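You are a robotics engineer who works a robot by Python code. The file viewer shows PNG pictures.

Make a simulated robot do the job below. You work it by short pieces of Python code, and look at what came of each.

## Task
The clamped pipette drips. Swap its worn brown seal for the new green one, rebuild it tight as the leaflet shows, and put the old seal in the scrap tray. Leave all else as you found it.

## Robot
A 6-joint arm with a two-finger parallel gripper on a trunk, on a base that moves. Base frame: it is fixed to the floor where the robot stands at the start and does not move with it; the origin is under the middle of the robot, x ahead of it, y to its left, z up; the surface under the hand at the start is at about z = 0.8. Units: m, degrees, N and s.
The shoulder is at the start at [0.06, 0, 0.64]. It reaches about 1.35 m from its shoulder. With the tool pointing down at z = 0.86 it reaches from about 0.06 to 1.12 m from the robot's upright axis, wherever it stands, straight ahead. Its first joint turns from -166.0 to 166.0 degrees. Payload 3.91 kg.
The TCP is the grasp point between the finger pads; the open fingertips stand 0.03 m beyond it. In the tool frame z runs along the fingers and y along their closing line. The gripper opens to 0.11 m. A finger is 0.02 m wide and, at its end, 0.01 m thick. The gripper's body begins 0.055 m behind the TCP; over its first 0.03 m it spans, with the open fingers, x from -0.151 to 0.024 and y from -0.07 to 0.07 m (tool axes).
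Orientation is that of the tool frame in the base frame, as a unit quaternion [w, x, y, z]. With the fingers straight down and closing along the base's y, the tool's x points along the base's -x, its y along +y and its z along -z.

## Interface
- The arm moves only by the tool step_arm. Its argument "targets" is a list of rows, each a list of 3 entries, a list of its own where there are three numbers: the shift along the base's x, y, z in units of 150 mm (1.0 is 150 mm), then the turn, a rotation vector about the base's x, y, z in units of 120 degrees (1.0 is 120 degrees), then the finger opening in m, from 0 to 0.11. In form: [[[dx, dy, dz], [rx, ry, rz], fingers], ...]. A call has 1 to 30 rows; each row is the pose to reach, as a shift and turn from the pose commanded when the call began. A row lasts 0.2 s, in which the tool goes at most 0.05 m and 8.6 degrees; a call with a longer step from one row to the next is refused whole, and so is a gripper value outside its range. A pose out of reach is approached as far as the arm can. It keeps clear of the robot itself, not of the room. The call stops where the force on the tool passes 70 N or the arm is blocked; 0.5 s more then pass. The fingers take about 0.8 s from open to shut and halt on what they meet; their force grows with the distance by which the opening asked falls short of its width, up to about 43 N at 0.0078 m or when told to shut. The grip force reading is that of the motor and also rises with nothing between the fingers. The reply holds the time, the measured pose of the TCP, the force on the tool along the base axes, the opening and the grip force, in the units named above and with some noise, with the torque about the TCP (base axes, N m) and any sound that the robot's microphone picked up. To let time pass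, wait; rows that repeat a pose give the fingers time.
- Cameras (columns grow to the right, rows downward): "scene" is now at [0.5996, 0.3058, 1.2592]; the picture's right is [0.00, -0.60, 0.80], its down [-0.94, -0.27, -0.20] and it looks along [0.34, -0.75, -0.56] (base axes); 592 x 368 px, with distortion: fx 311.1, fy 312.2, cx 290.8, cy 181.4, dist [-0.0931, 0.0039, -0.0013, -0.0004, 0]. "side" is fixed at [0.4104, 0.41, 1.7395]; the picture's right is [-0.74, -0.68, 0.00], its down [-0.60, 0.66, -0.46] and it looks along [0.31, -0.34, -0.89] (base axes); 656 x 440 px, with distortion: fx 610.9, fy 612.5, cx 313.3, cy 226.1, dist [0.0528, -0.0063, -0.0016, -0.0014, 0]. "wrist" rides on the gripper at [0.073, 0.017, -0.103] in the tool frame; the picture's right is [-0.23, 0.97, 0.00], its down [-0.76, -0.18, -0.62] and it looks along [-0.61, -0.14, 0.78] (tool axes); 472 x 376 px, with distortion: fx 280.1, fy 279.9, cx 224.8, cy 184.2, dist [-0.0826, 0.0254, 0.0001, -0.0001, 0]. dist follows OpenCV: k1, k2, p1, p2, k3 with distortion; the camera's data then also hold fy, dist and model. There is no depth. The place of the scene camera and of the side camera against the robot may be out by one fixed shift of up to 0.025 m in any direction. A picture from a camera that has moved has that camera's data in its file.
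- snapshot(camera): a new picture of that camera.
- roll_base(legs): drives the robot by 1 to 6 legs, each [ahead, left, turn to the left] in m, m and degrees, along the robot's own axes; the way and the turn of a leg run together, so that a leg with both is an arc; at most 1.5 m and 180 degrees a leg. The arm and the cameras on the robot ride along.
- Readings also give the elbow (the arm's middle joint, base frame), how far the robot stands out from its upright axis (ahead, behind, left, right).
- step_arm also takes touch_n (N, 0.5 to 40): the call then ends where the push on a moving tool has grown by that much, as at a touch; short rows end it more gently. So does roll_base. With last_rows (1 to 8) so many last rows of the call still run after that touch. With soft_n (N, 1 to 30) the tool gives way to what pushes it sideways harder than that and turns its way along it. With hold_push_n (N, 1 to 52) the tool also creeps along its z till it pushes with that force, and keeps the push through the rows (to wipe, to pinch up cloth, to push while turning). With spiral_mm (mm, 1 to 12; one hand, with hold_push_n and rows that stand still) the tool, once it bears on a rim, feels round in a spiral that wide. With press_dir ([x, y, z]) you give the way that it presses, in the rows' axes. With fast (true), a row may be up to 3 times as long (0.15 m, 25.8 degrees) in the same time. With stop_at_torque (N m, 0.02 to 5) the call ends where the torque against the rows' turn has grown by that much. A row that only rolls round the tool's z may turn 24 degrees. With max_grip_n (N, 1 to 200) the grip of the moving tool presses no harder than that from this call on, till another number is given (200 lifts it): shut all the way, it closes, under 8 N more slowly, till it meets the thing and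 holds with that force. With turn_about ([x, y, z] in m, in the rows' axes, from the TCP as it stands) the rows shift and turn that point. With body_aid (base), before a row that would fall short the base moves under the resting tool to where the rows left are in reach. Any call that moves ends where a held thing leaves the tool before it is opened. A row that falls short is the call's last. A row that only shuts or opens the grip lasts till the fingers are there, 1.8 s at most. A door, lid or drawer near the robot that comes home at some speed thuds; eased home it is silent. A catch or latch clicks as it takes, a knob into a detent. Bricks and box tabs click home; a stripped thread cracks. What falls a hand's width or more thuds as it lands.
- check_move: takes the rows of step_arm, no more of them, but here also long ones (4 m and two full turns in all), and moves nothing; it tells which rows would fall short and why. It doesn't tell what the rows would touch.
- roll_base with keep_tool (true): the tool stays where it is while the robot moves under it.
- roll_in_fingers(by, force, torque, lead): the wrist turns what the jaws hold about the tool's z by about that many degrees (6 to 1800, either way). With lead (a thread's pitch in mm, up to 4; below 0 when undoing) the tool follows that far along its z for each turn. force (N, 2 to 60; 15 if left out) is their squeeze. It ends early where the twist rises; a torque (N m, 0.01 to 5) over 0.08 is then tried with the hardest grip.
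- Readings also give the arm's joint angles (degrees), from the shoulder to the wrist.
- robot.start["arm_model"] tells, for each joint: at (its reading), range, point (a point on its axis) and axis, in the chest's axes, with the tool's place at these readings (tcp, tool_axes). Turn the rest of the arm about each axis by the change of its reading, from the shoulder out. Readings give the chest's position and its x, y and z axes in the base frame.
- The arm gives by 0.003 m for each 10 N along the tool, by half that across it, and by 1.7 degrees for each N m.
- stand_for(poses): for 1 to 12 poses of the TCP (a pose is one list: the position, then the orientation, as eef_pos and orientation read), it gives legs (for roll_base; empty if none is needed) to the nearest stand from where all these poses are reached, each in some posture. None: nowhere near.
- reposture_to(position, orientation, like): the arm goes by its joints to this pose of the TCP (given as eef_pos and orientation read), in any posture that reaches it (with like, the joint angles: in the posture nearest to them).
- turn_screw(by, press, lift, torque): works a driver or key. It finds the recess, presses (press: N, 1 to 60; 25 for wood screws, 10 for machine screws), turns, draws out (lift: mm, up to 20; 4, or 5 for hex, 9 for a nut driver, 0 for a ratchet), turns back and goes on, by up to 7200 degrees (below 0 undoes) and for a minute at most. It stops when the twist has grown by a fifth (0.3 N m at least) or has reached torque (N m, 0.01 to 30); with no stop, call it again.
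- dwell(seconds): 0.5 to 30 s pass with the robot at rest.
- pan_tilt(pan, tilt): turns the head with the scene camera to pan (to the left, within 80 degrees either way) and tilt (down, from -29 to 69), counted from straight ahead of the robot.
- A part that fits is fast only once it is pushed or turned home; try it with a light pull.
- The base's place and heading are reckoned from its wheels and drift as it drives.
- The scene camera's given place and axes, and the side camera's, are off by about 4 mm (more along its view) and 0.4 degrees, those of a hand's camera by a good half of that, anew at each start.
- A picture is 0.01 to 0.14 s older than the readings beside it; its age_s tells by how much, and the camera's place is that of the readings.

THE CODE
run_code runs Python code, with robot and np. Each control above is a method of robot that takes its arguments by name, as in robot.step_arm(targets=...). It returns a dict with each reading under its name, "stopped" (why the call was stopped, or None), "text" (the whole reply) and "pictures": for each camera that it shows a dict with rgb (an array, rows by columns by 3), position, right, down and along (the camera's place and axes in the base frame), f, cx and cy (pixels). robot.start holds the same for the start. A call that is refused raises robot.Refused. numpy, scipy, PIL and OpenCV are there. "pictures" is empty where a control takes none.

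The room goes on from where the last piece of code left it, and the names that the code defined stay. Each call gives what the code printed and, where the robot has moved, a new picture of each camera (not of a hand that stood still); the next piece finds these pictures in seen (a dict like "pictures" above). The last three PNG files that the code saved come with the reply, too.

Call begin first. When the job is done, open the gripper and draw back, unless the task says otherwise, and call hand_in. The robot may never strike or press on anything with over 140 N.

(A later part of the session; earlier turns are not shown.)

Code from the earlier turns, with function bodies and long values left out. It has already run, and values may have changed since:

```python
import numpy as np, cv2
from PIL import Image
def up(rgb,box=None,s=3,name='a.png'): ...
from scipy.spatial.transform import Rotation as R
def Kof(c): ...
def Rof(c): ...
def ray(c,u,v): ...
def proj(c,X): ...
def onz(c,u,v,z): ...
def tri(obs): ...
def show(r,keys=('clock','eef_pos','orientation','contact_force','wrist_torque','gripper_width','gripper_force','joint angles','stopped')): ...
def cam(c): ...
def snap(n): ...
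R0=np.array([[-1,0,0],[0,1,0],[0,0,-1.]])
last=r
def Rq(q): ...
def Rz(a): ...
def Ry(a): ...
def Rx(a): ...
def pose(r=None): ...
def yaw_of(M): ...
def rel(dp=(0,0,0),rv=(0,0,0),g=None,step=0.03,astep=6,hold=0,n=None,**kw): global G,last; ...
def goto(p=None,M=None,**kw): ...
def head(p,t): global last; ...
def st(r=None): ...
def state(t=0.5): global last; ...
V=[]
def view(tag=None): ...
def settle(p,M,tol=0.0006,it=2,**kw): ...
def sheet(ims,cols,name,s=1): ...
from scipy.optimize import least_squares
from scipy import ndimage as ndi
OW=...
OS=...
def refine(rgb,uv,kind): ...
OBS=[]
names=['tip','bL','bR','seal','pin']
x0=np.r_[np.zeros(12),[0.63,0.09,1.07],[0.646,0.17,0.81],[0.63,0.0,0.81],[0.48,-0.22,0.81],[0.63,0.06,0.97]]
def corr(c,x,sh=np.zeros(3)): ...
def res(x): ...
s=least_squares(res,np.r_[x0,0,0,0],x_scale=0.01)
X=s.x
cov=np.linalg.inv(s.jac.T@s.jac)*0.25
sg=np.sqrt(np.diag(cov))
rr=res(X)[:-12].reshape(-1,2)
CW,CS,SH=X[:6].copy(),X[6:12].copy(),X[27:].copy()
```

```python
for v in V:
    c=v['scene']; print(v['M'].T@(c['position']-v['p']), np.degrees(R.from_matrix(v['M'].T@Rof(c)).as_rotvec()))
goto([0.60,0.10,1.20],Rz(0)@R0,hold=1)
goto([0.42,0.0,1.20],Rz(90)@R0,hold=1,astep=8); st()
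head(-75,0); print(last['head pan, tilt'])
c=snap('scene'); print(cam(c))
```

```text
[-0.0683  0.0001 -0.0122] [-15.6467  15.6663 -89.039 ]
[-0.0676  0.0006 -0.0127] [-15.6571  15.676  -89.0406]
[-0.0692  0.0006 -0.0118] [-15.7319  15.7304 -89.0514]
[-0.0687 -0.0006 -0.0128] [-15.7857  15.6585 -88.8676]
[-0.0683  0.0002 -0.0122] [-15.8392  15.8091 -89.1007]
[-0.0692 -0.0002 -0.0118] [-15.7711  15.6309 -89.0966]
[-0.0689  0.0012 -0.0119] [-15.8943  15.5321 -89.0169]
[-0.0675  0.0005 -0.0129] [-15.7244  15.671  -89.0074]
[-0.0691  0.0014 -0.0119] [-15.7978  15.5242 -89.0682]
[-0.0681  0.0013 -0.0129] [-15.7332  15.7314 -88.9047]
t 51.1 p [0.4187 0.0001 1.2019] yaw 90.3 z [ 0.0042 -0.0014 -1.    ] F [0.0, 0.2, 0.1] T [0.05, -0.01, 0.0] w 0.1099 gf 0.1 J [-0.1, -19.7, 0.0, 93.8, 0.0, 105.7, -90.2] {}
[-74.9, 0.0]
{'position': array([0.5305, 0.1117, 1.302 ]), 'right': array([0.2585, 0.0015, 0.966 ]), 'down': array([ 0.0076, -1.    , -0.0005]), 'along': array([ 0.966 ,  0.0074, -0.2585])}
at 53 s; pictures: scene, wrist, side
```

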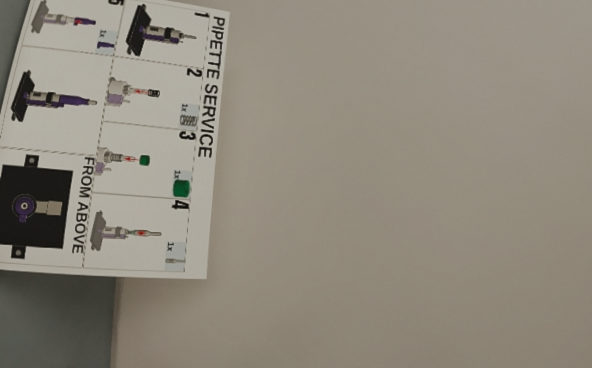

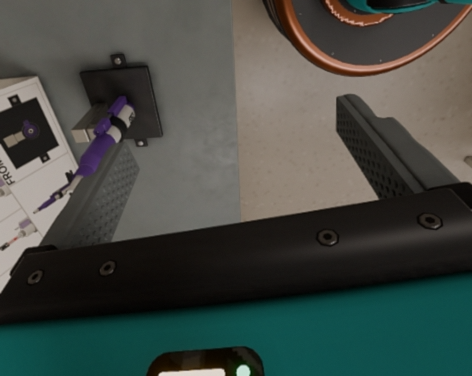

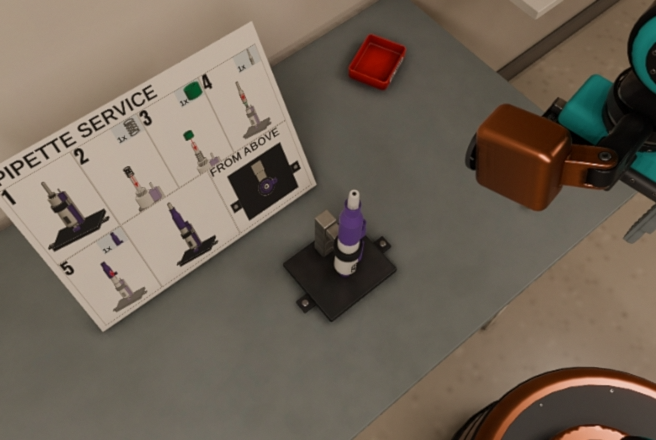

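```python
goto([0.37,-0.03,1.10],Rz(90)@R0)
goto([0.37,-0.03,0.93],Rz(90)@R0,hold=3); st()
def csc(c): return corr(c,CS,SH)
def cwr(c): return corr(c,CW)
AX=np.array([0.6293,0.0956])
def ortho(c,ax,z0,z1,hw=0.04,s=6000,name=None,grid=True,mark=()):
    # resample on the vertical plane through ax that faces the camera; s px per m
    h=np.array([ax[0],ax[1]])-c['position'][:2]; h/=np.linalg.norm(h); rt=np.array([h[1],-h[0],0])
    W=int(2*hw*s);H=int((z1-z0)*s)
    uu,zz=np.meshgrid(np.arange(W)/s-hw,z1-np.arange(H)/s)
    Pw=np.stack([ax[0]+uu*rt[0],ax[1]+uu*rt[1],zz],-1).reshape(-1,3)
    q=proj(c,Pw).reshape(H,W,2).astype(np.float32)
    im=cv2.remap(np.asarray(c['rgb']),q[...,0],q[...,1],cv2.INTER_CUBIC)
    im=np.clip(255*(im/255.)**0.7,0,255).astype(np.uint8).copy()
    if grid:
        for z in np.arange(np.ceil(z0*100)/100,z1,0.01):
            y=int((z1-z)*s); cv2.line(im,(0,y),(25,y),(255,255,0),1); cv2.line(im,(W-25,y),(W,y),(255,255,0),1); cv2.putText(im,'%.2f'%z,(26,y+4),0,0.4,(255,255,0),1)
        for u in np.arange(-int(hw*100)/100,hw,0.01):
            x=int((u+hw)*s); cv2.line(im,(x,0),(x,15),(255,255,0),1); cv2.line(im,(x,H-15),(x,H),(255,255,0),1)
        for y in range(0,H,20): im[y:y+4,int(hw*s)]=(255,0,0)
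    if name: Image.fromarray(im).save(name)
    return im
SV0=snap('scene'); print(cam(SV0))
ortho(csc(SV0),AX,0.88,1.08,name='a.png')
```

```text
t 56.7 p [ 0.3679 -0.0304  0.9288] yaw 89.9 z [ 0.  0. -1.] F [-0.02, -0.19, -0.56] T [0.01, 0.04, -0.03] w 0.1099 gf 0.0 J [5.7, -28.0, 0.0, 128.1, 0.0, 79.9, -95.6] {}
{'position': array([0.4811, 0.079 , 1.0285]), 'right': array([ 0.2617, -0.0002,  0.9651]), 'down': array([-0.0012, -1.    ,  0.0002]), 'along': array([ 0.9651, -0.0012, -0.2617])}
at 57 s; pictures: scene, wrist, side, a.png
```

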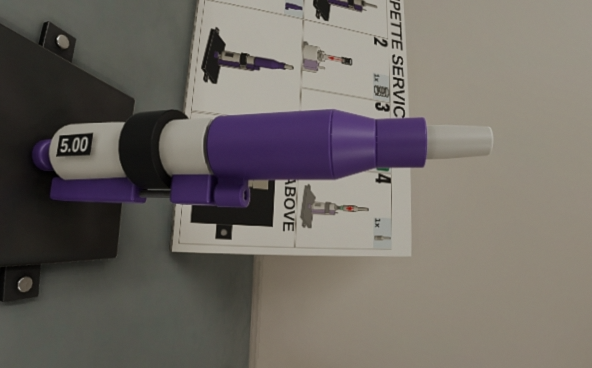

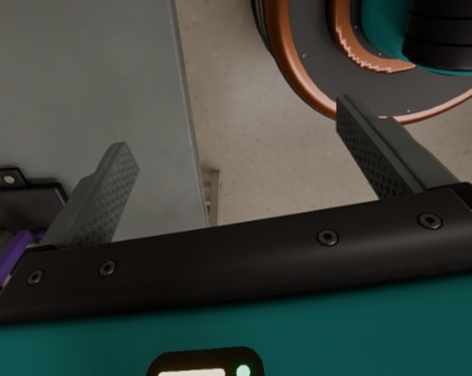

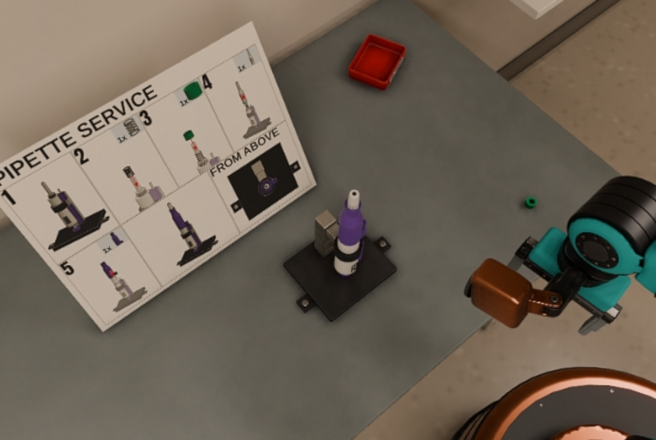

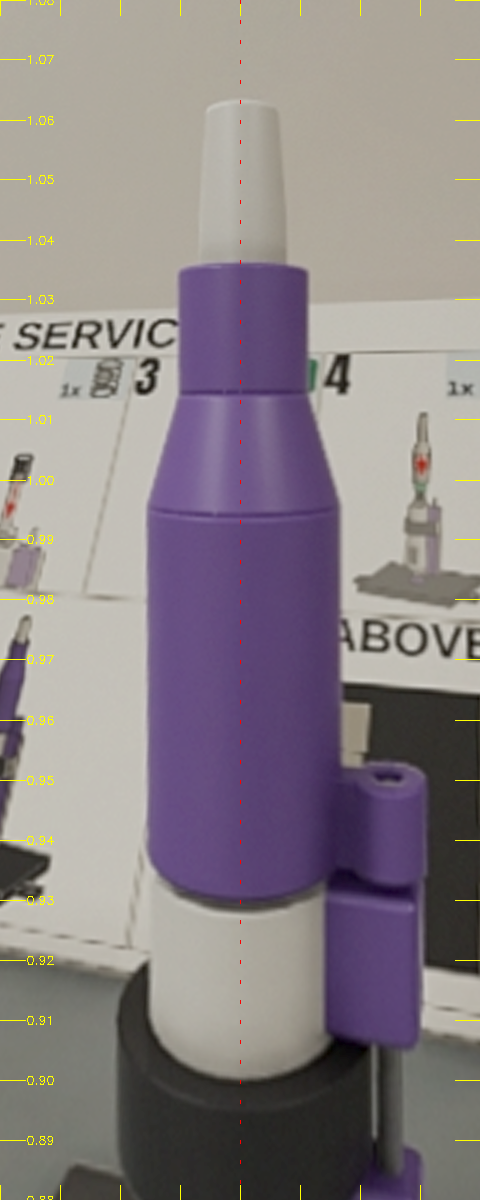

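```python
goto([0.37,-0.03,1.17],Rz(90)@R0)
head(0,20); print(last['head pan, tilt'])
goto([0.55,0.20,1.17],R0,astep=8,hold=2)
# tool pose from the head camera's data (head at 0,20)
TS_p=np.mean([v['M'].T@(v['scene']['position']-v['p']) for v in V],0)
TS_R=R.from_matrix([v['M'].T@Rof(v['scene']) for v in V]).mean().as_matrix()
def orth(M): 
    u,_,vt=np.linalg.svd(M); return u@vt
def tpose(c=None):
    c=c or snap('scene'); M=orth(Rof(c))@TS_R.T; return c['position']-M@TS_p,M
print(TS_p)
for v in V:
    p,M=tpose(v['scene']); print(p-v['p'], M.T@(v['wrist']['position']-p))
goto([0.60,0.33,1.17],R0,hold=3); st()
for i in range(3):
    state(); print(pose()[0],tpose()[0],snap('wrist')['position'])
```

```text
[0.0, 20.0]
[-0.0685  0.0005 -0.0123]
[-0.0002 -0.0005 -0.0002] [ 0.0736  0.0171 -0.1051]
[-0.0009  0.      0.0003] [ 0.0741  0.0174 -0.1032]
[ 0.0003  0.0006 -0.0005] [ 0.0738  0.0173 -0.1047]
[0.0007 0.0007 0.0005] [ 0.0747  0.017  -0.1041]
[ 0.0005 -0.0002  0.    ] [ 0.0729  0.0167 -0.1031]
[ 0.0009 -0.0005 -0.0005] [ 0.0731  0.0168 -0.1047]
[ 0.0009  0.     -0.0004] [ 0.0735  0.0178 -0.1034]
[0.0005 0.0009 0.0006] [ 0.0729  0.0164 -0.1034]
[ 0.001  -0.0005 -0.0005] [ 0.0749  0.0167 -0.1045]
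[-0.0002  0.0009  0.0006] [ 0.0745  0.0188 -0.1039]
t 66.5 p [0.6004 0.3288 1.1706] yaw 0.0 z [ 0.     0.004 -1.   ] F [0.06, 0.52, 0.59] T [0.01, 0.01, 0.02] w 0.1099 gf 0.0 J [-31.4, 5.3, 0.0, 73.5, 0.2, 101.0, 31.4] {}
[0.6006 0.329  1.1705] [0.6004 0.3294 1.1704] [0.527  0.347  1.2749]
[0.6006 0.3289 1.1705] [0.6004 0.3294 1.1705] [0.527  0.347  1.2749]
[0.6006 0.3289 1.1705] [0.6004 0.3294 1.1704] [0.527  0.347  1.2749]
at 68 s; pictures: scene, wrist, side
```

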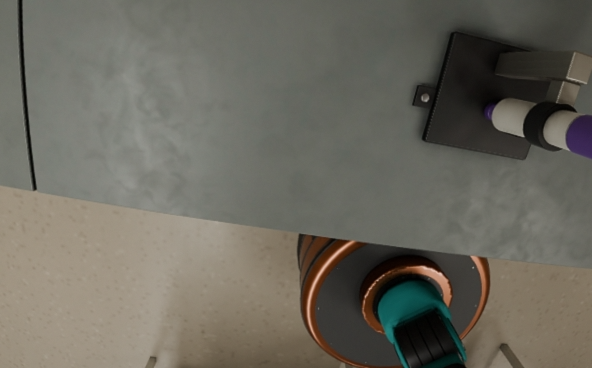

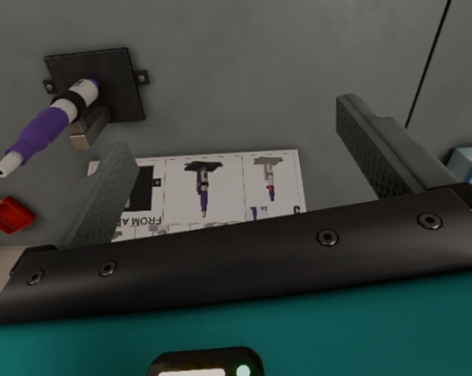

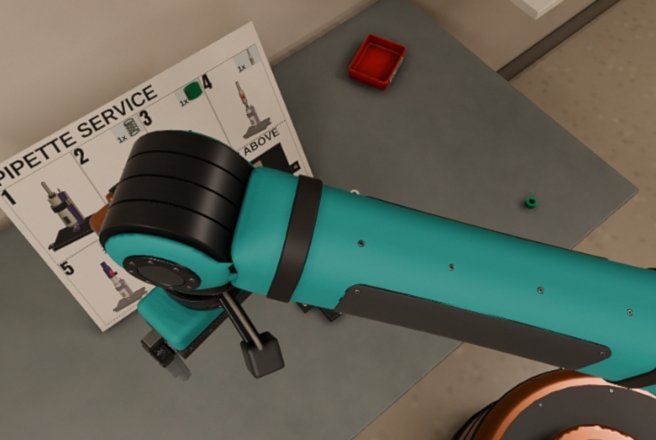

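```python
goto([0.60,0.33,0.90],R0,g=0.0,hold=2); st()
goto([0.60,0.33,0.85],R0,hold=2); st()
r=rel([0,0,-0.035],step=0.002,touch_n=3); st(); print(r['text']); state(); st(); print(tpose()[0])
```

```text
t 70.8 p [0.601  0.3325 0.9007] yaw 0.0 z [-0.006  0.002 -1.   ] F [0.39, 0.05, -0.74] T [0.0, -0.01, -0.01] w 0.0 gf 30.0 J [-31.6, 4.8, 0.0, 102.5, 0.2, 72.8, 31.5] {}
t 71.9 p [0.5982 0.3292 0.849 ] yaw 0.1 z [ 0.002 -0.004 -1.   ] F [0.55, 0.11, -0.83] T [-0.01, 0.0, 0.01] w 0.0 gf 29.8 J [-31.5, 5.7, 0.0, 106.9, -0.1, 67.2, 31.5] {}
STOP: stopped in row 12: the force on the tool changed by as much as was asked; the commanded pose now lies on the row's line, as far along as the tool got
t 74.9 p [0.5981 0.3295 0.8307] yaw 0.0 z [ 0.002 -0.002 -1.   ] F [0.1, 0.8, 1.5] T [0.03, 0.0, -0.02] w 0.0 gf 29.9 J [-31.6, 6.3, 0.0, 108.4, -0.1, 65.1, 31.6] {}
clock: 74.9
eef_pos: [0.5981, 0.3295, 0.8307]
orientation: [0.001, 0.0, 1.0, -0.001]
contact_force: [0.1, 0.8, 1.5]
wrist_torque: [0.03, 0.0, -0.02]
gripper_width: 0.0
gripper_force: 29.9
joint angles: [-31.6, 6.3, 0.0, 108.4, -0.1, 65.1, 31.6]
elbow: [0.1544, 0.0591, 1.2243]
joints allow a turn about the tool's z of: [140.0, -200.0]
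robot x, y, heading: [0.0009, 0.0015, -0.1]
stands out: [0.714, 0.305, 0.396, 0.305]
chest position: [0.0621, 0.0004, 0.6393]
chest axes: [[1.0, 0.0, -0.003], [0.0, 1.0, -0.0013], [0.003, 0.0013, 1.0]]
head pan, tilt: [0.0, 20.0]
stopped in row 12: the force on the tool changed by as much as was asked; the commanded pose now lies on the row's line, as far along as the tool got
t 75.4 p [0.598  0.3294 0.8307] yaw 0.0 z [ 0.002 -0.002 -1.   ] F [0.94, 0.55, 1.49] T [0.0, -0.03, -0.01] w 0.0 gf 30.1 J [-31.6, 6.2, 0.0, 108.5, -0.1, 65.0, 31.6] {}
[0.5979 0.3291 0.8299]
at 75 s; pictures: scene, wrist, side
```

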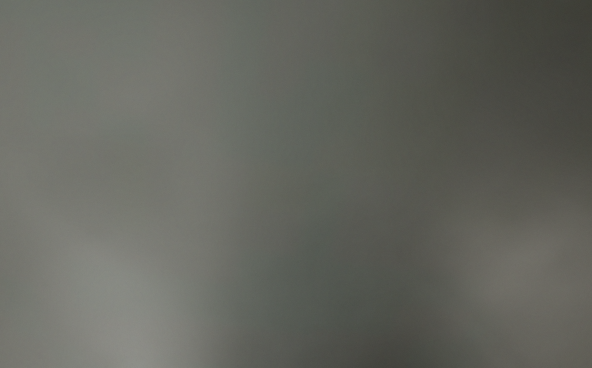

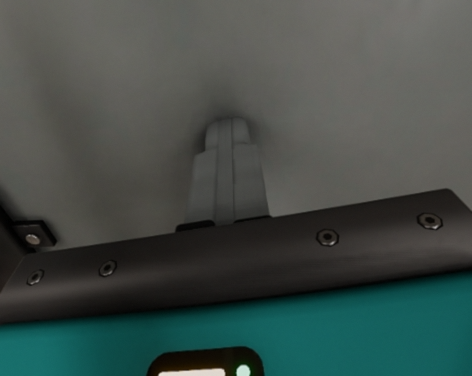

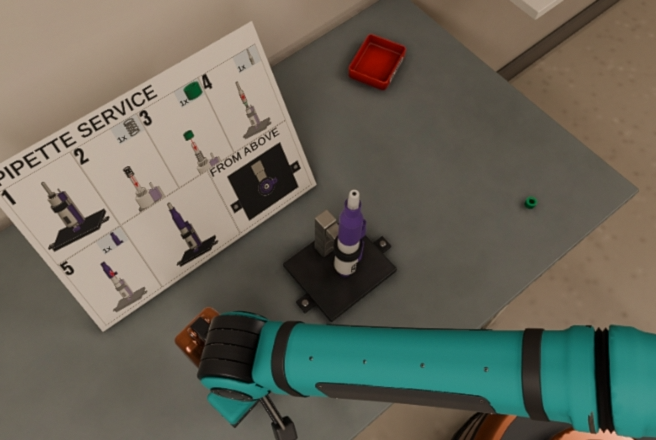

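```python
def fine(p,M,tol=0.0003,atol=0.2,it=4,verbose=True,gain=1.0):
    p=np.array(p,float)
    for i in range(it+1):
        p1,M1=tpose(); dp=p-p1; rv=np.degrees(R.from_matrix(M@M1.T).as_rotvec())
        if (np.linalg.norm(dp)<tol and np.linalg.norm(rv)<atol) or i==it: break
        rel(dp*gain,rv*gain,hold=3)
        if last['stopped']: break
    if verbose: print('fine',i,'err mm',dp*1000,'deg',rv)
    return p1,M1
rel([0,0,0.05]); goto([0.60,0.33,1.14],R0,g=0.05)
YS=-8.7
goto([AX[0],AX[1],1.13],Rz(YS)@R0,hold=3); st()
fine([AX[0],AX[1],1.12],Rz(YS)@R0); st()
c=snap('scene'); PRE_SL=c; up(c['rgb'],None,2,'a.png')
rel([0,0,-0.073],step=0.01,hold=2,touch_n=4); st()
fine([AX[0],AX[1],1.047],Rz(YS)@R0); st()
w=snap('wrist'); up(w['rgb'],(120,40,360,240),5,'b.png')
```

```text
t 81.5 p [0.6293 0.0972 1.1318] yaw -8.9 z [-0.0055  0.0064 -1.    ] F [0.27, -0.4, -0.06] T [0.01, 0.02, 0.0] w 0.0504 gf 0.0 J [-9.5, -1.0, 0.0, 84.7, 0.5, 96.3, 18.4] {}
fine 4 err mm [0.0991 0.2884 0.024 ] deg [-0.0749  0.007  -0.1342]
t 85.1 p [0.6286 0.0947 1.1205] yaw -8.5 z [ 0.0001  0.002  -1.    ] F [0.17, -0.12, 0.3] T [0.0, 0.01, -0.03] w 0.0504 gf 0.0 J [-9.5, -1.4, 0.0, 86.4, 0.1, 94.8, 18.1] {}
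t 88.7 p [0.6286 0.0957 1.0467] yaw -8.5 z [-0.0018  0.0021 -1.    ] F [-0.03, -0.04, -0.15] T [0.01, 0.04, -0.02] w 0.0504 gf 0.0 J [-9.5, -2.1, 0.0, 94.9, 0.1, 87.1, 18.1] {}
fine 4 err mm [ 0.3666 -0.0489  0.614 ] deg [0.0748 0.2303 0.3476]
t 92.4 p [0.6282 0.0957 1.0466] yaw -8.9 z [ 0.002  -0.0002 -1.    ] F [-0.08, -0.36, 0.23] T [0.0, -0.01, 0.0] w 0.0504 gf 0.0 J [-9.6, -2.2, 0.0, 94.9, -0.1, 86.9, 18.7] {}
at 92 s; pictures: scene, wrist, side, a.png, b.png
```

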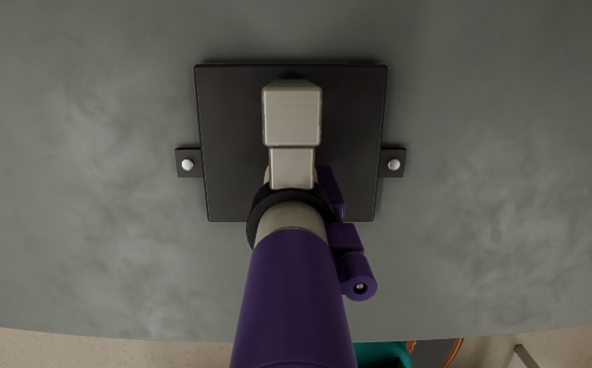

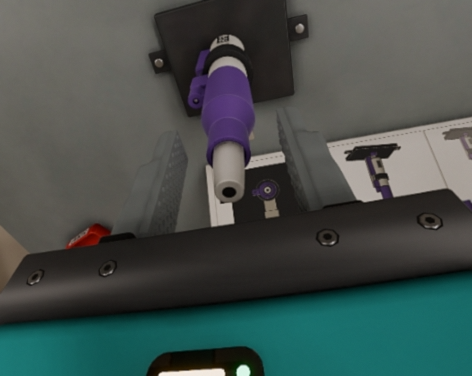

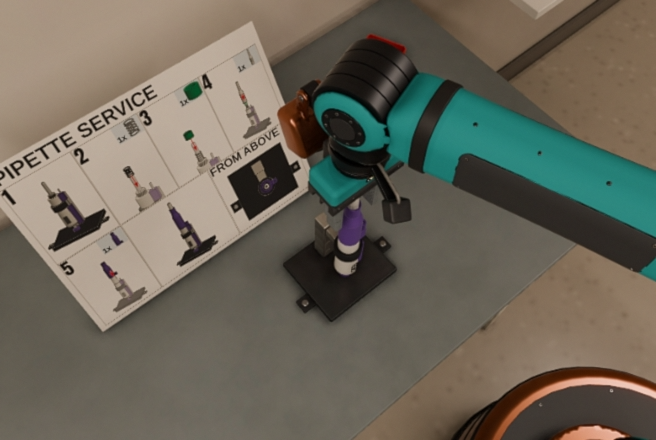

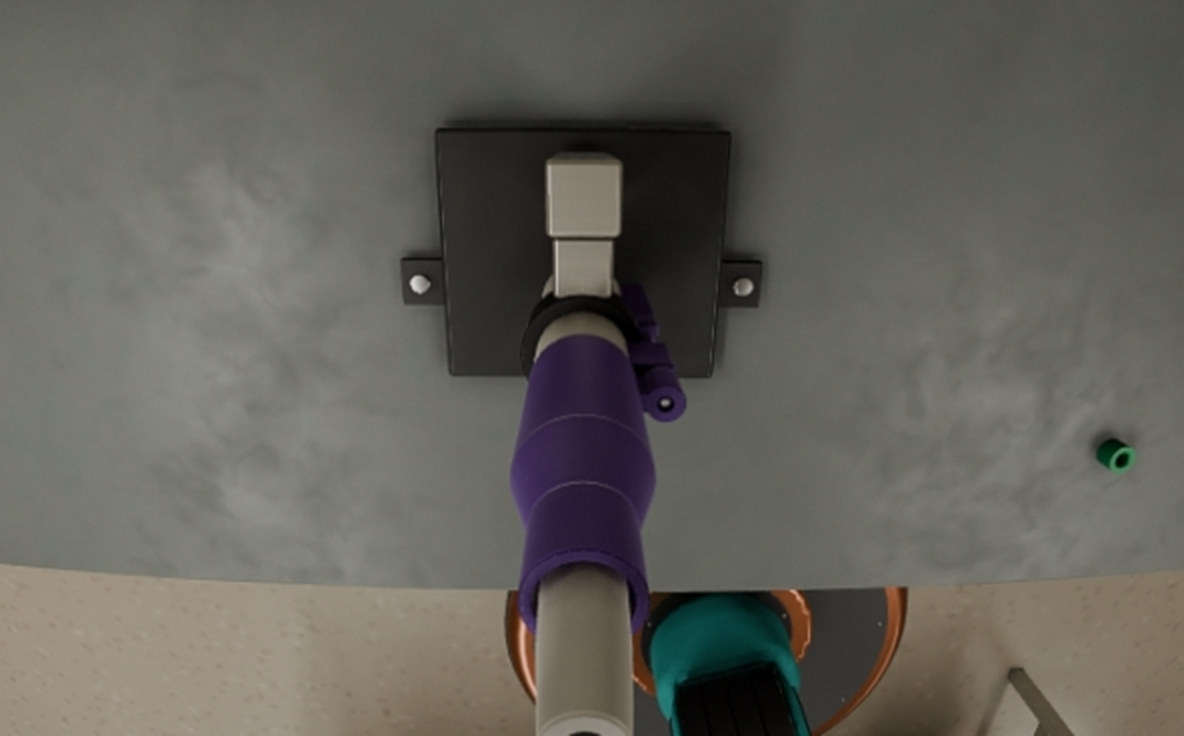

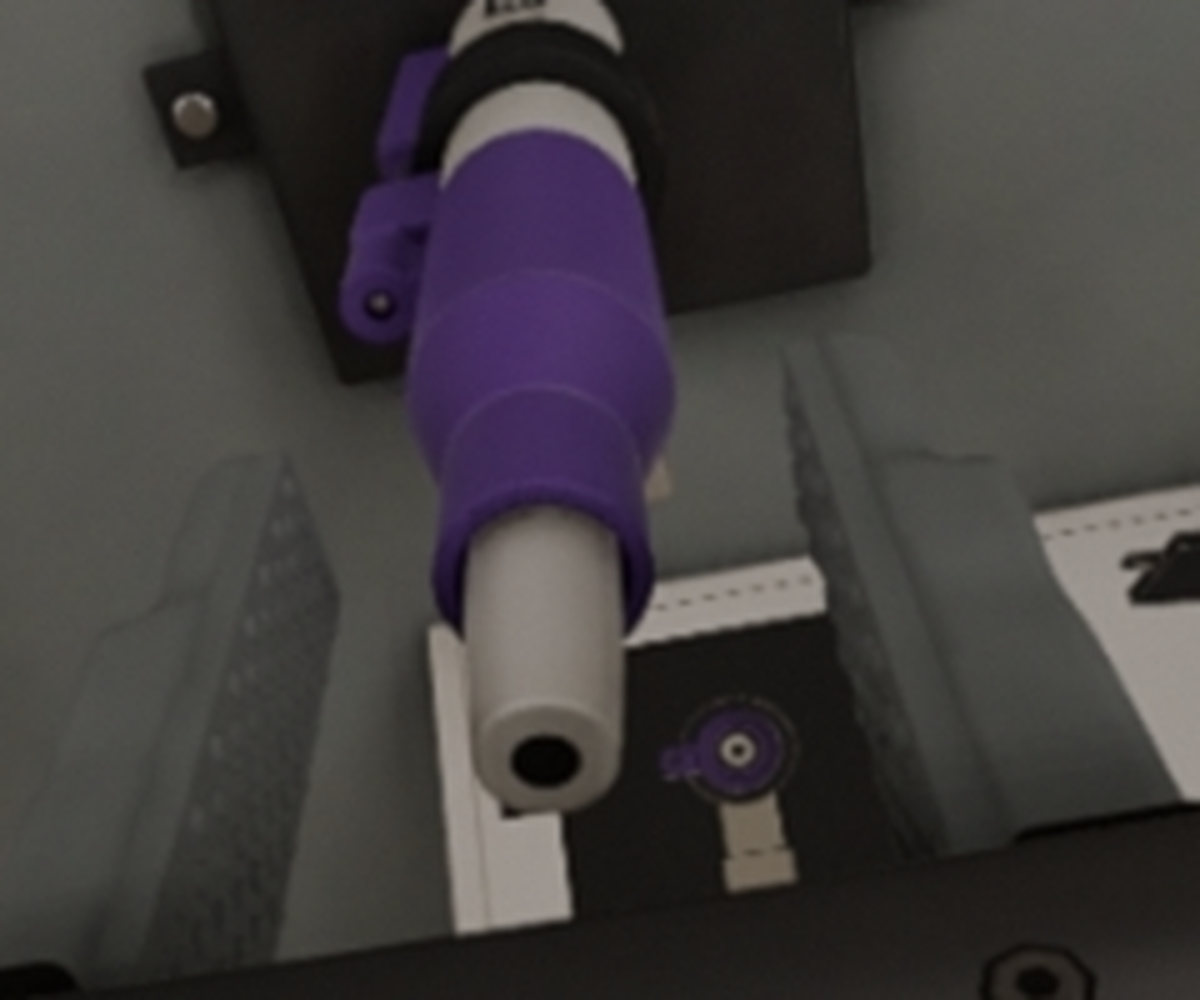

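```python
SL_before=snap('scene'); print(tpose(SL_before))
state(1.0); st(); F0=np.array(last['mean force'])
rel(g=0.03,hold=1)
rel(g=0.0,hold=2,max_grip_n=30); state(1.0); st()
SL_grip=snap('scene'); SL_gripw=snap('wrist'); SLp,SLM=tpose(SL_grip); print(SLp,SLM)
```

```text
(array([0.6289, 0.0956, 1.0464]), array([[-0.9875,  0.1573,  0.004 ],
       [ 0.1573,  0.9876, -0.0013],
       [-0.0042, -0.0007, -1.    ]]))
t 93.4 p [0.6292 0.0973 1.0469] yaw -9.1 z [ 0.002  -0.0002 -1.    ] F [0.11, 0.03, -0.05] T [-0.02, -0.02, 0.0] w 0.0504 gf 0.1 J [-9.7, -2.1, 0.0, 94.9, -0.1, 86.9, 18.8] {}
t 96.4 p [0.6292 0.0973 1.047 ] yaw -9.1 z [-0.0005 -0.006  -1.    ] F [-0.08, -0.87, -0.03] T [-0.08, 0.03, 0.0] w 0.0208 gf 25.4 J [-9.8, -2.0, 0.0, 94.8, -0.4, 87.2, 18.9] {}
[0.6291 0.0963 1.0467] [[-0.9875  0.1573  0.0001]
 [ 0.1573  0.9875 -0.007 ]
 [-0.0012 -0.0069 -1.    ]]
at 96 s; pictures: scene, wrist, side
```

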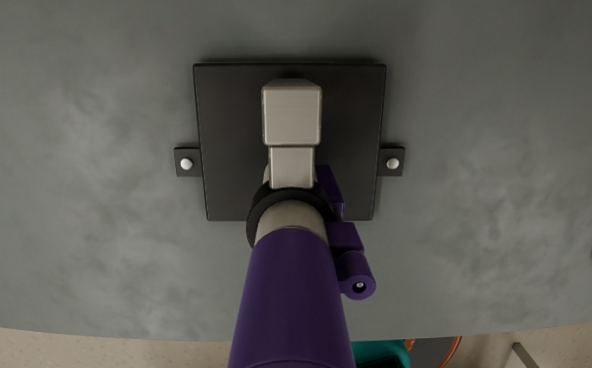

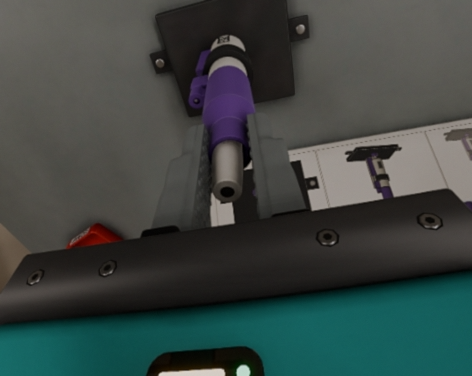

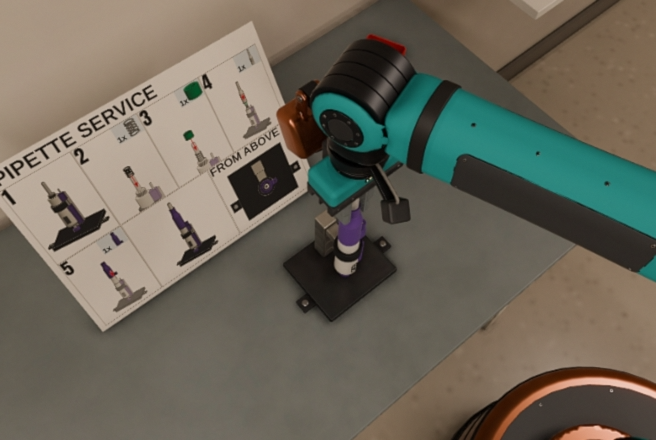

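```python
def extra(r=None):
    r=r or last
    known=('clock','eef_pos','orientation','contact_force','mean force','wrist_torque','gripper_','joint','elbow','robot x','stands out','chest','head pan')
    t=[l for l in r['text'].split('\n') if not l.startswith(known)]
    if t: print('  >>',t)
def sh(r=None):
    r=r or last; p,M=pose(r)
    print('p',p,'yaw %.1f'%yaw_of(M),'F',r.get('mean force',r['contact_force']),'T',r['wrist_torque'],'w',r['gripper_width'],r['gripper_force']); extra(r)
rel([0,-0.0005,0],hold=2); sh()
for i in range(8):
    rel([0,0,0.0015],hold=2); sh()
    if abs(last['mean force'][2])>22: break
```

```text
p [0.6291 0.0968 1.0468] yaw -8.9 F [-0.31, -0.29, -0.07] T [0.02, 0.0, 0.01] w 0.0208 25.3
p [0.6291 0.0966 1.049 ] yaw -9.1 F [-0.22, 0.09, 0.0] T [0.01, -0.02, 0.0] w 0.0208 25.1
p [0.6292 0.0953 1.0501] yaw -9.1 F [-0.25, 0.05, 0.04] T [0.02, -0.02, 0.03] w 0.0208 25.7
p [0.6289 0.0962 1.0514] yaw -8.9 F [-0.19, 0.08, -0.1] T [-0.02, -0.01, -0.02] w 0.0208 25.4
p [0.6273 0.0956 1.0522] yaw -8.9 F [-0.15, -0.46, -0.06] T [-0.01, -0.01, 0.02] w 0.0208 25.1
p [0.6292 0.0952 1.054 ] yaw -8.9 F [-0.11, 0.25, 0.29] T [0.03, 0.0, 0.02] w 0.0208 25.5
p [0.6298 0.0957 1.0562] yaw -8.9 F [-0.58, 0.18, 0.02] T [0.04, 0.02, 0.0] w 0.0208 25.4
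p [0.6281 0.0953 1.0574] yaw -9.1 F [-0.29, -0.12, 0.06] T [0.0, 0.03, -0.02] w 0.0208 25.8
p [0.6283 0.095  1.0591] yaw -8.9 F [0.09, -0.18, 0.13] T [-0.02, -0.03, 0.01] w 0.0208 25.1
at 103 s; pictures: scene, wrist, side
```

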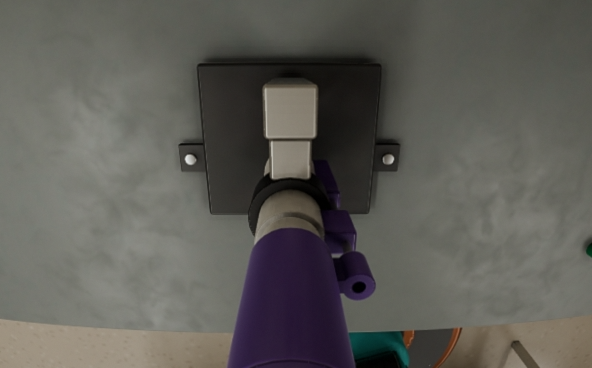

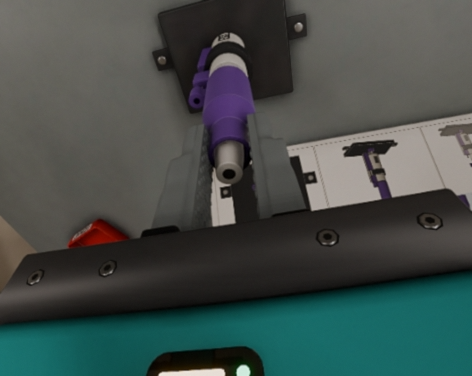

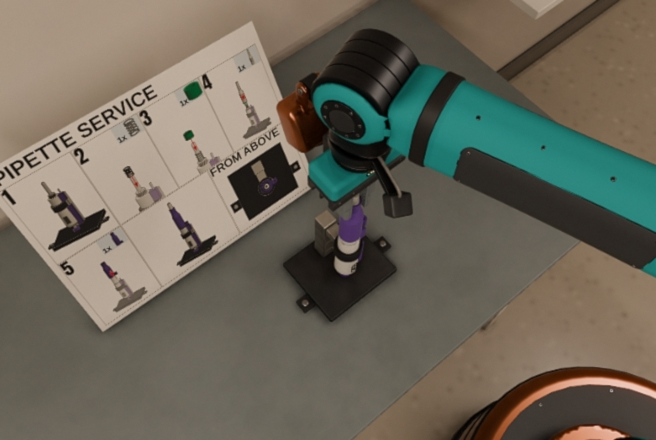

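```python
REF_SL=[snap('scene')]
for dz in (0.006,0.02,0.04,0.04,0.03):
    rel([0,0,dz],step=0.005,hold=2,touch_n=6); sh(); REF_SL.append(snap('scene'))
    if last['stopped']: break
sheet([c['rgb'] for c in REF_SL],3,'a.png')
```

```text
p [0.629  0.096  1.0656] yaw -8.9 F [-0.35, 0.22, 0.15] T [-0.01, -0.03, -0.01] w 0.0208 25.1
p [0.6296 0.096  1.0862] yaw -9.1 F [-0.19, -0.19, -0.37] T [-0.03, -0.01, 0.0] w 0.0206 25.1
p [0.6277 0.0963 1.125 ] yaw -9.1 F [0.13, 0.06, 0.33] T [0.0, 0.02, 0.02] w 0.0206 25.2
p [0.6305 0.0941 1.1637] yaw -9.1 F [0.47, -0.18, 0.33] T [0.0, 0.03, 0.0] w 0.0206 25.1
p [0.6287 0.0956 1.1935] yaw -9.1 F [-0.29, -0.11, 1.08] T [-0.01, 0.03, 0.0] w 0.0206 25.0
at 112 s; pictures: scene, wrist, side, a.png
```

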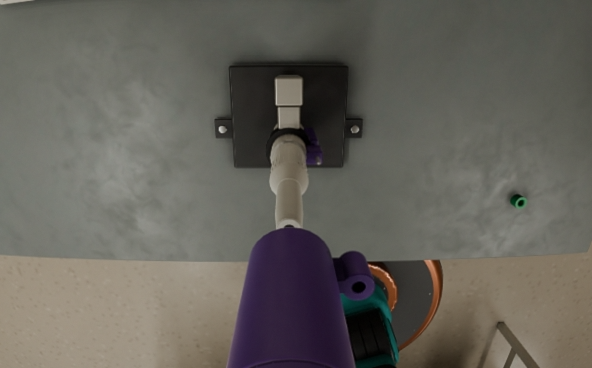

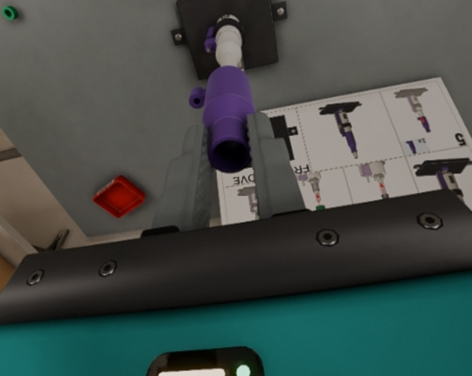

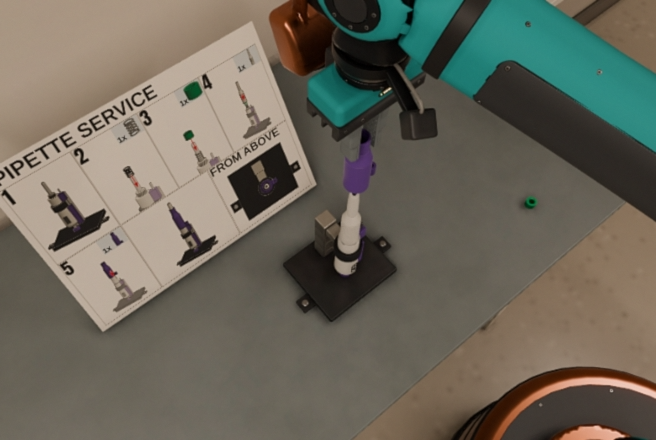

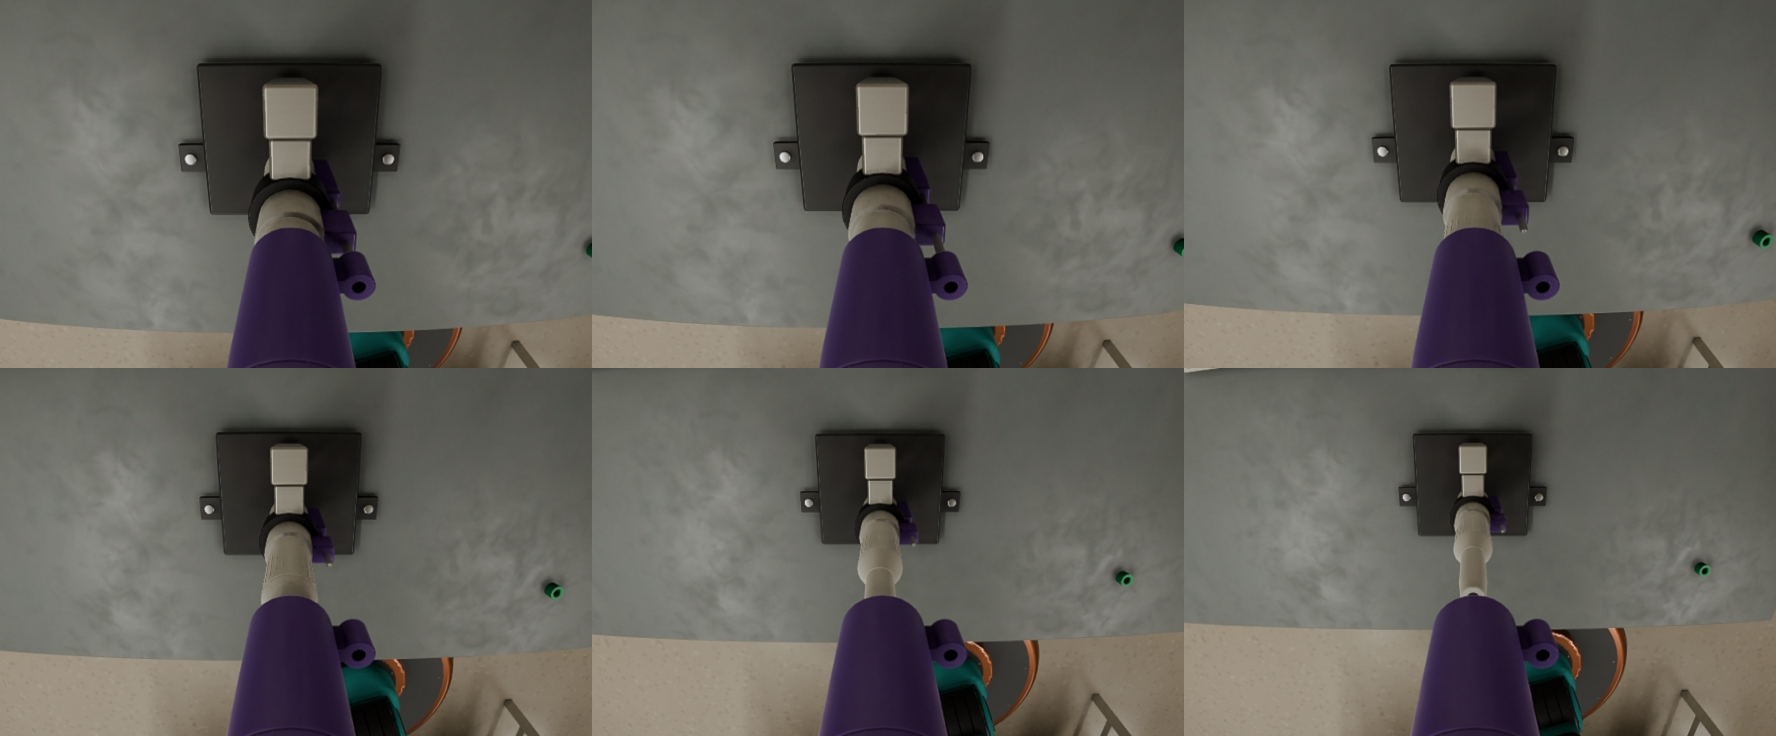

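```python
def fine(p,M,tol=0.0004,atol=0.25,it=4,verbose=True,gain=0.8,**kw):
    p=np.array(p,float)
    for i in range(it+1):
        state(0.7)
        p1,M1=tpose(); dp=p-p1; rv=np.degrees(R.from_matrix(M@M1.T).as_rotvec())
        if (np.linalg.norm(dp)<tol and np.linalg.norm(rv)<atol) or i==it: break
        k=1.0 if np.linalg.norm(dp)>0.003 else gain
        rel(dp*k,rv*k,hold=1,**kw)
        if last['stopped']: break
    if verbose: print('fine',i,'err mm',dp*1000,'deg',rv)
    return p1,M1
rel([0,0,0.015])
PS=np.array([0.62,0.42])
goto([PS[0],PS[1],1.20],SLM,step=0.025)
goto([PS[0],PS[1],0.93],SLM,step=0.025,hold=2); sh()
fine([PS[0],PS[1],0.918],SLM)
rel([0,0,-0.016],step=0.001,touch_n=2); sh(); state(); sh(); print(tpose())
```

```text
p [0.6213 0.42   0.9324] yaw -8.9 F [0.07, -0.18, -0.37] T [0.05, -0.01, -0.01] w 0.0206 25.2
fine 4 err mm [ 0.1485 -0.0523 -0.1122] deg [ 0.1129  0.3029 -0.0061]
STOP: stopped in row 16: the force on the tool changed by as much as was asked; the commanded pose now lies on the row's line, as far along as the tool got
p [0.6182 0.4199 0.9052] yaw -8.9 F [0.2, 0.0, -0.6] T [-0.04, 0.0, 0.01] w 0.0206 25.4
  >> ["stopped in row 16: the force on the tool changed by as much as was asked; the commanded pose now lies on the row's line, as far along as the tool got"]
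p [0.6187 0.4197 0.9051] yaw -8.9 F [-0.26, 0.0, 0.07] T [0.02, 0.03, 0.0] w 0.0206 25.2
(array([0.6192, 0.4191, 0.905 ]), array([[-0.9876,  0.1568,  0.0042],
       [ 0.1568,  0.9876, -0.009 ],
       [-0.0056, -0.0082, -1.    ]]))
at 129 s; pictures: scene, wrist, side
```

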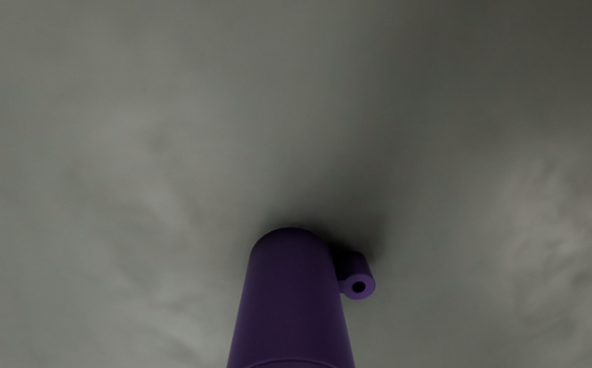

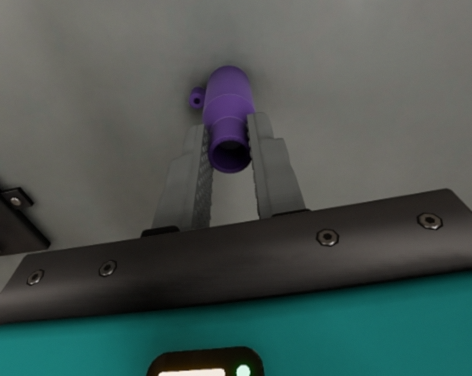

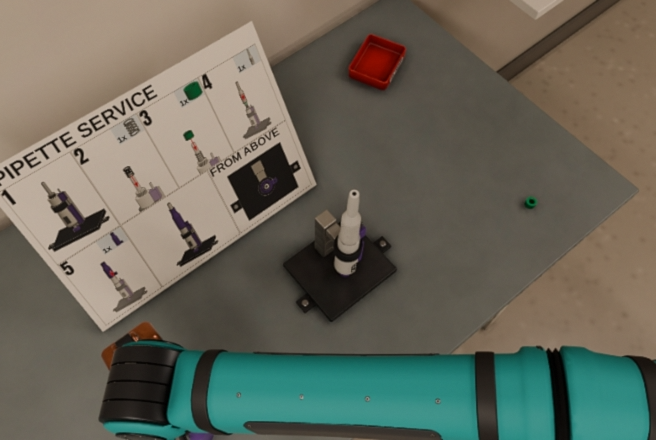

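```python
for i in range(6):
    rel([0,0,-0.0005],hold=3); sh()
    if last['mean force'][2]>1.5: break
print(tpose())
```

```text
p [0.6192 0.42   0.9054] yaw -8.9 F [-0.33, 0.04, 1.47] T [0.03, 0.04, 0.04] w 0.0206 25.4
p [0.6196 0.4199 0.9054] yaw -9.1 F [-1.3, -0.22, 3.86] T [0.01, 0.16, 0.03] w 0.0206 25.0
(array([0.6197, 0.4191, 0.9049]), array([[-0.9877,  0.1564,  0.0018],
       [ 0.1564,  0.9877, -0.008 ],
       [-0.003 , -0.0076, -1.    ]]))
at 131 s; pictures: scene, wrist, side
```

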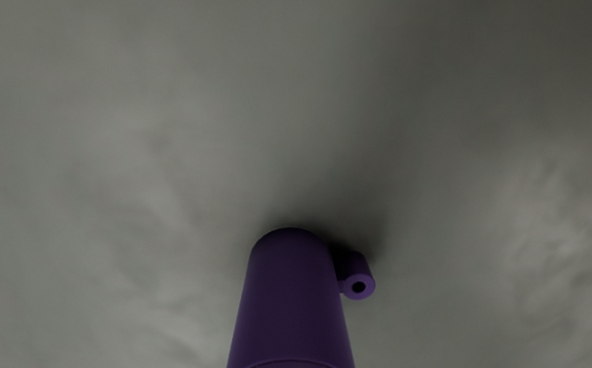

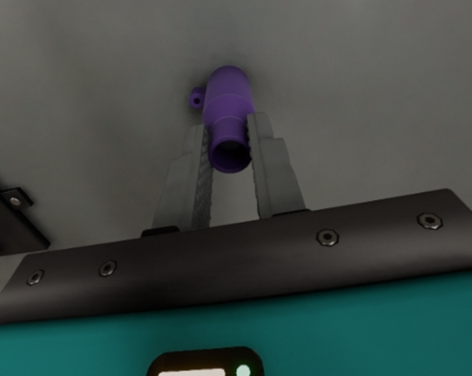

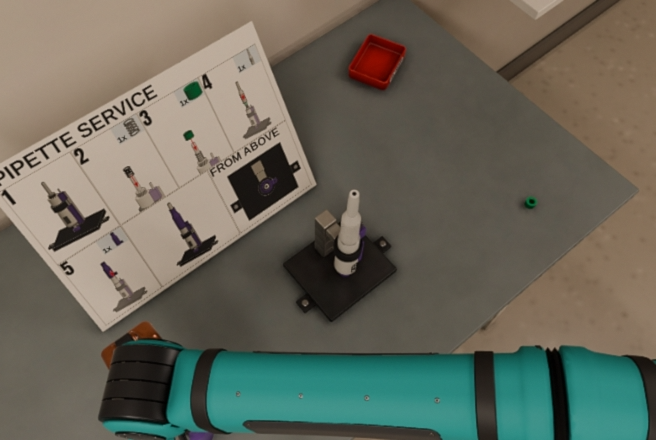

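```python
rel([0,0,0.0006],hold=3); sh()
SLpark=tpose(); print(SLpark)
for g in (0.024,0.03,0.05): rel(g=g,hold=1)
sh(); SL_rel=snap('scene'); SLpark2=tpose(SL_rel); print(SLpark2)
rel([0,0,0.06],step=0.01,hold=1); A=snap('scene'); 
rel([0,0,0.20]); 
sheet([SL_rel['rgb'],A['rgb']],2,'b.png')
def sideview(z=0.93,x=0.37):
    goto([0.40,0.0,1.17],Rz(90)@R0,astep=8)
    head(-75,0)
    goto([x,-0.02,1.10],Rz(90)@R0)
    goto([x,-0.02,z],Rz(90)@R0,hold=2); state(0.7)
    return snap('scene')
def sideback():
    p=pose()[0]; goto([p[0],p[1],1.17],Rz(90)@R0); head(0,20)
SV1=sideview()
ortho(csc(SV1),AX,0.88,1.08,name='a.png')
```

```text
p [0.6193 0.4199 0.9054] yaw -8.9 F [-0.29, -0.08, 4.07] T [0.04, 0.03, 0.0] w 0.0206 25.0
(array([0.6193, 0.4191, 0.905 ]), array([[-0.9876,  0.1571,  0.0048],
       [ 0.157 ,  0.9876, -0.0079],
       [-0.006 , -0.0071, -1.    ]]))
p [0.619  0.4199 0.9057] yaw -9.1 F [-0.06, 0.18, -0.14] T [-0.02, 0.0, -0.02] w 0.0502 0.1
(array([0.6191, 0.4191, 0.9052]), array([[-0.9876,  0.1571,  0.0025],
       [ 0.157 ,  0.9876, -0.0054],
       [-0.0033, -0.0049, -1.    ]]))
at 149 s; pictures: scene, wrist, side, b.png, a.png
```

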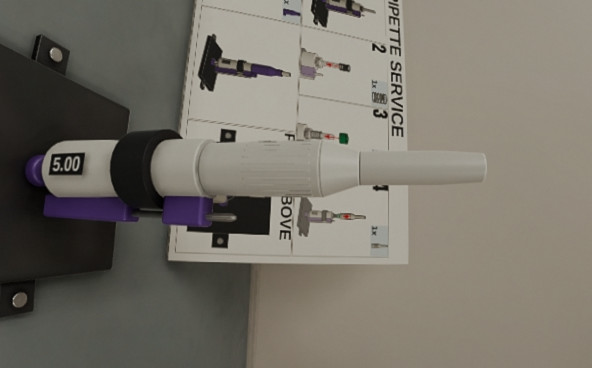

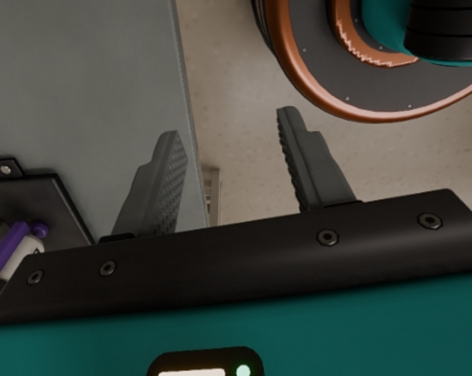

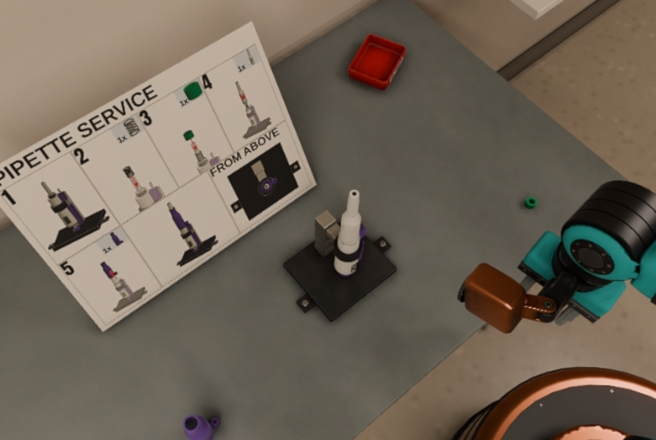

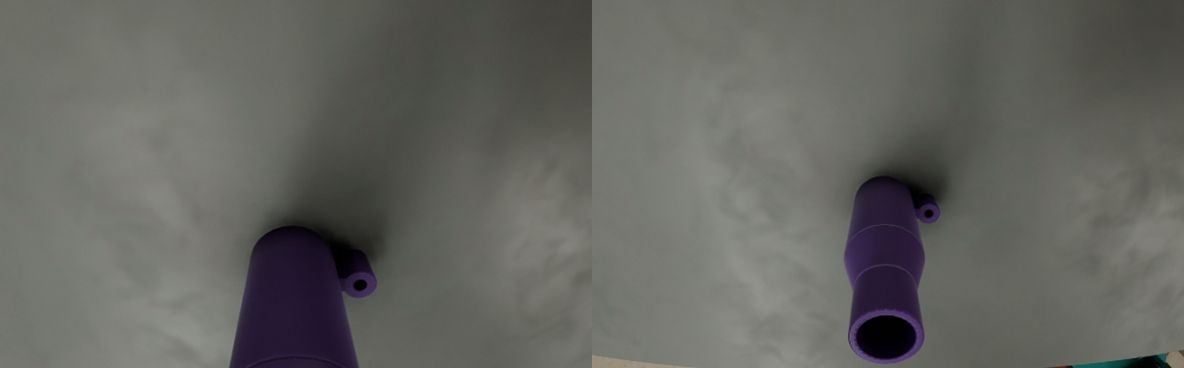

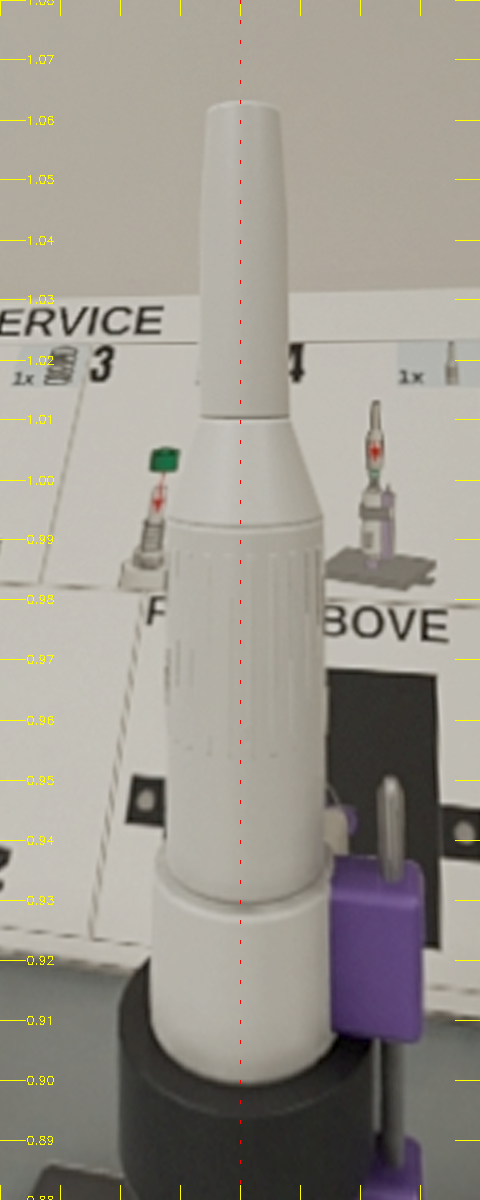

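```python
sideback()
AX=np.array([0.6293,0.0954])
goto([AX[0],AX[1],1.15],Rz(0)@R0,astep=8,g=0.04)
goto([AX[0],AX[1],1.13],Rz(-130)@R0,astep=8,hold=2); st()
fine([AX[0],AX[1],1.115],Rz(-130)@R0,it=2)
rel([0,0,-0.067],step=0.01,hold=1,touch_n=4)
fine([AX[0],AX[1],1.048],Rz(-130)@R0); st()
SH_pre=snap('scene')
rel(g=0.022,hold=1)
rel(g=0.0,hold=2,max_grip_n=200); state(1.0); st(); SH_grip=snap('scene'); print(tpose(SH_grip))
```

```text
t 159.8 p [0.6316 0.0975 1.127 ] yaw -130.1 z [ 0.0001  0.0045 -1.    ] F [-0.13, 0.04, -0.07] T [-0.01, -0.01, 0.02] w 0.0392 gf 0.1 J [-9.5, -1.0, 0.0, 85.1, 0.2, 95.7, 139.6] {}
fine 2 err mm [0.212  0.4544 0.136 ] deg [0.0635 0.0671 0.0453]
fine 1 err mm [-0.1876  0.1555 -0.058 ] deg [0.0638 0.0595 0.0466]
t 168.4 p [0.6306 0.0956 1.0483] yaw -130.1 z [ 0.0053 -0.0019 -1.    ] F [0.14, -0.11, 0.02] T [-0.02, 0.02, 0.01] w 0.0392 gf 0.1 J [-9.5, -2.0, 0.0, 94.6, -0.2, 87.0, 139.6] {}
t 171.4 p [0.6295 0.0953 1.0497] yaw -129.9 z [-0.001  -0.0027 -1.    ] F [-3.02, 1.91, 0.63] T [0.0, 0.05, 0.01] w 0.013 gf 42.8 J [-9.5, -2.0, 0.0, 94.5, -0.1, 87.3, 139.6] {}
(array([0.6287, 0.0958, 1.0487]), array([[ 0.6433,  0.7656, -0.0034],
       [ 0.7656, -0.6433, -0.0004],
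       [-0.0025, -0.0024, -1.    ]]))
at 171 s; pictures: scene, wrist, side
```

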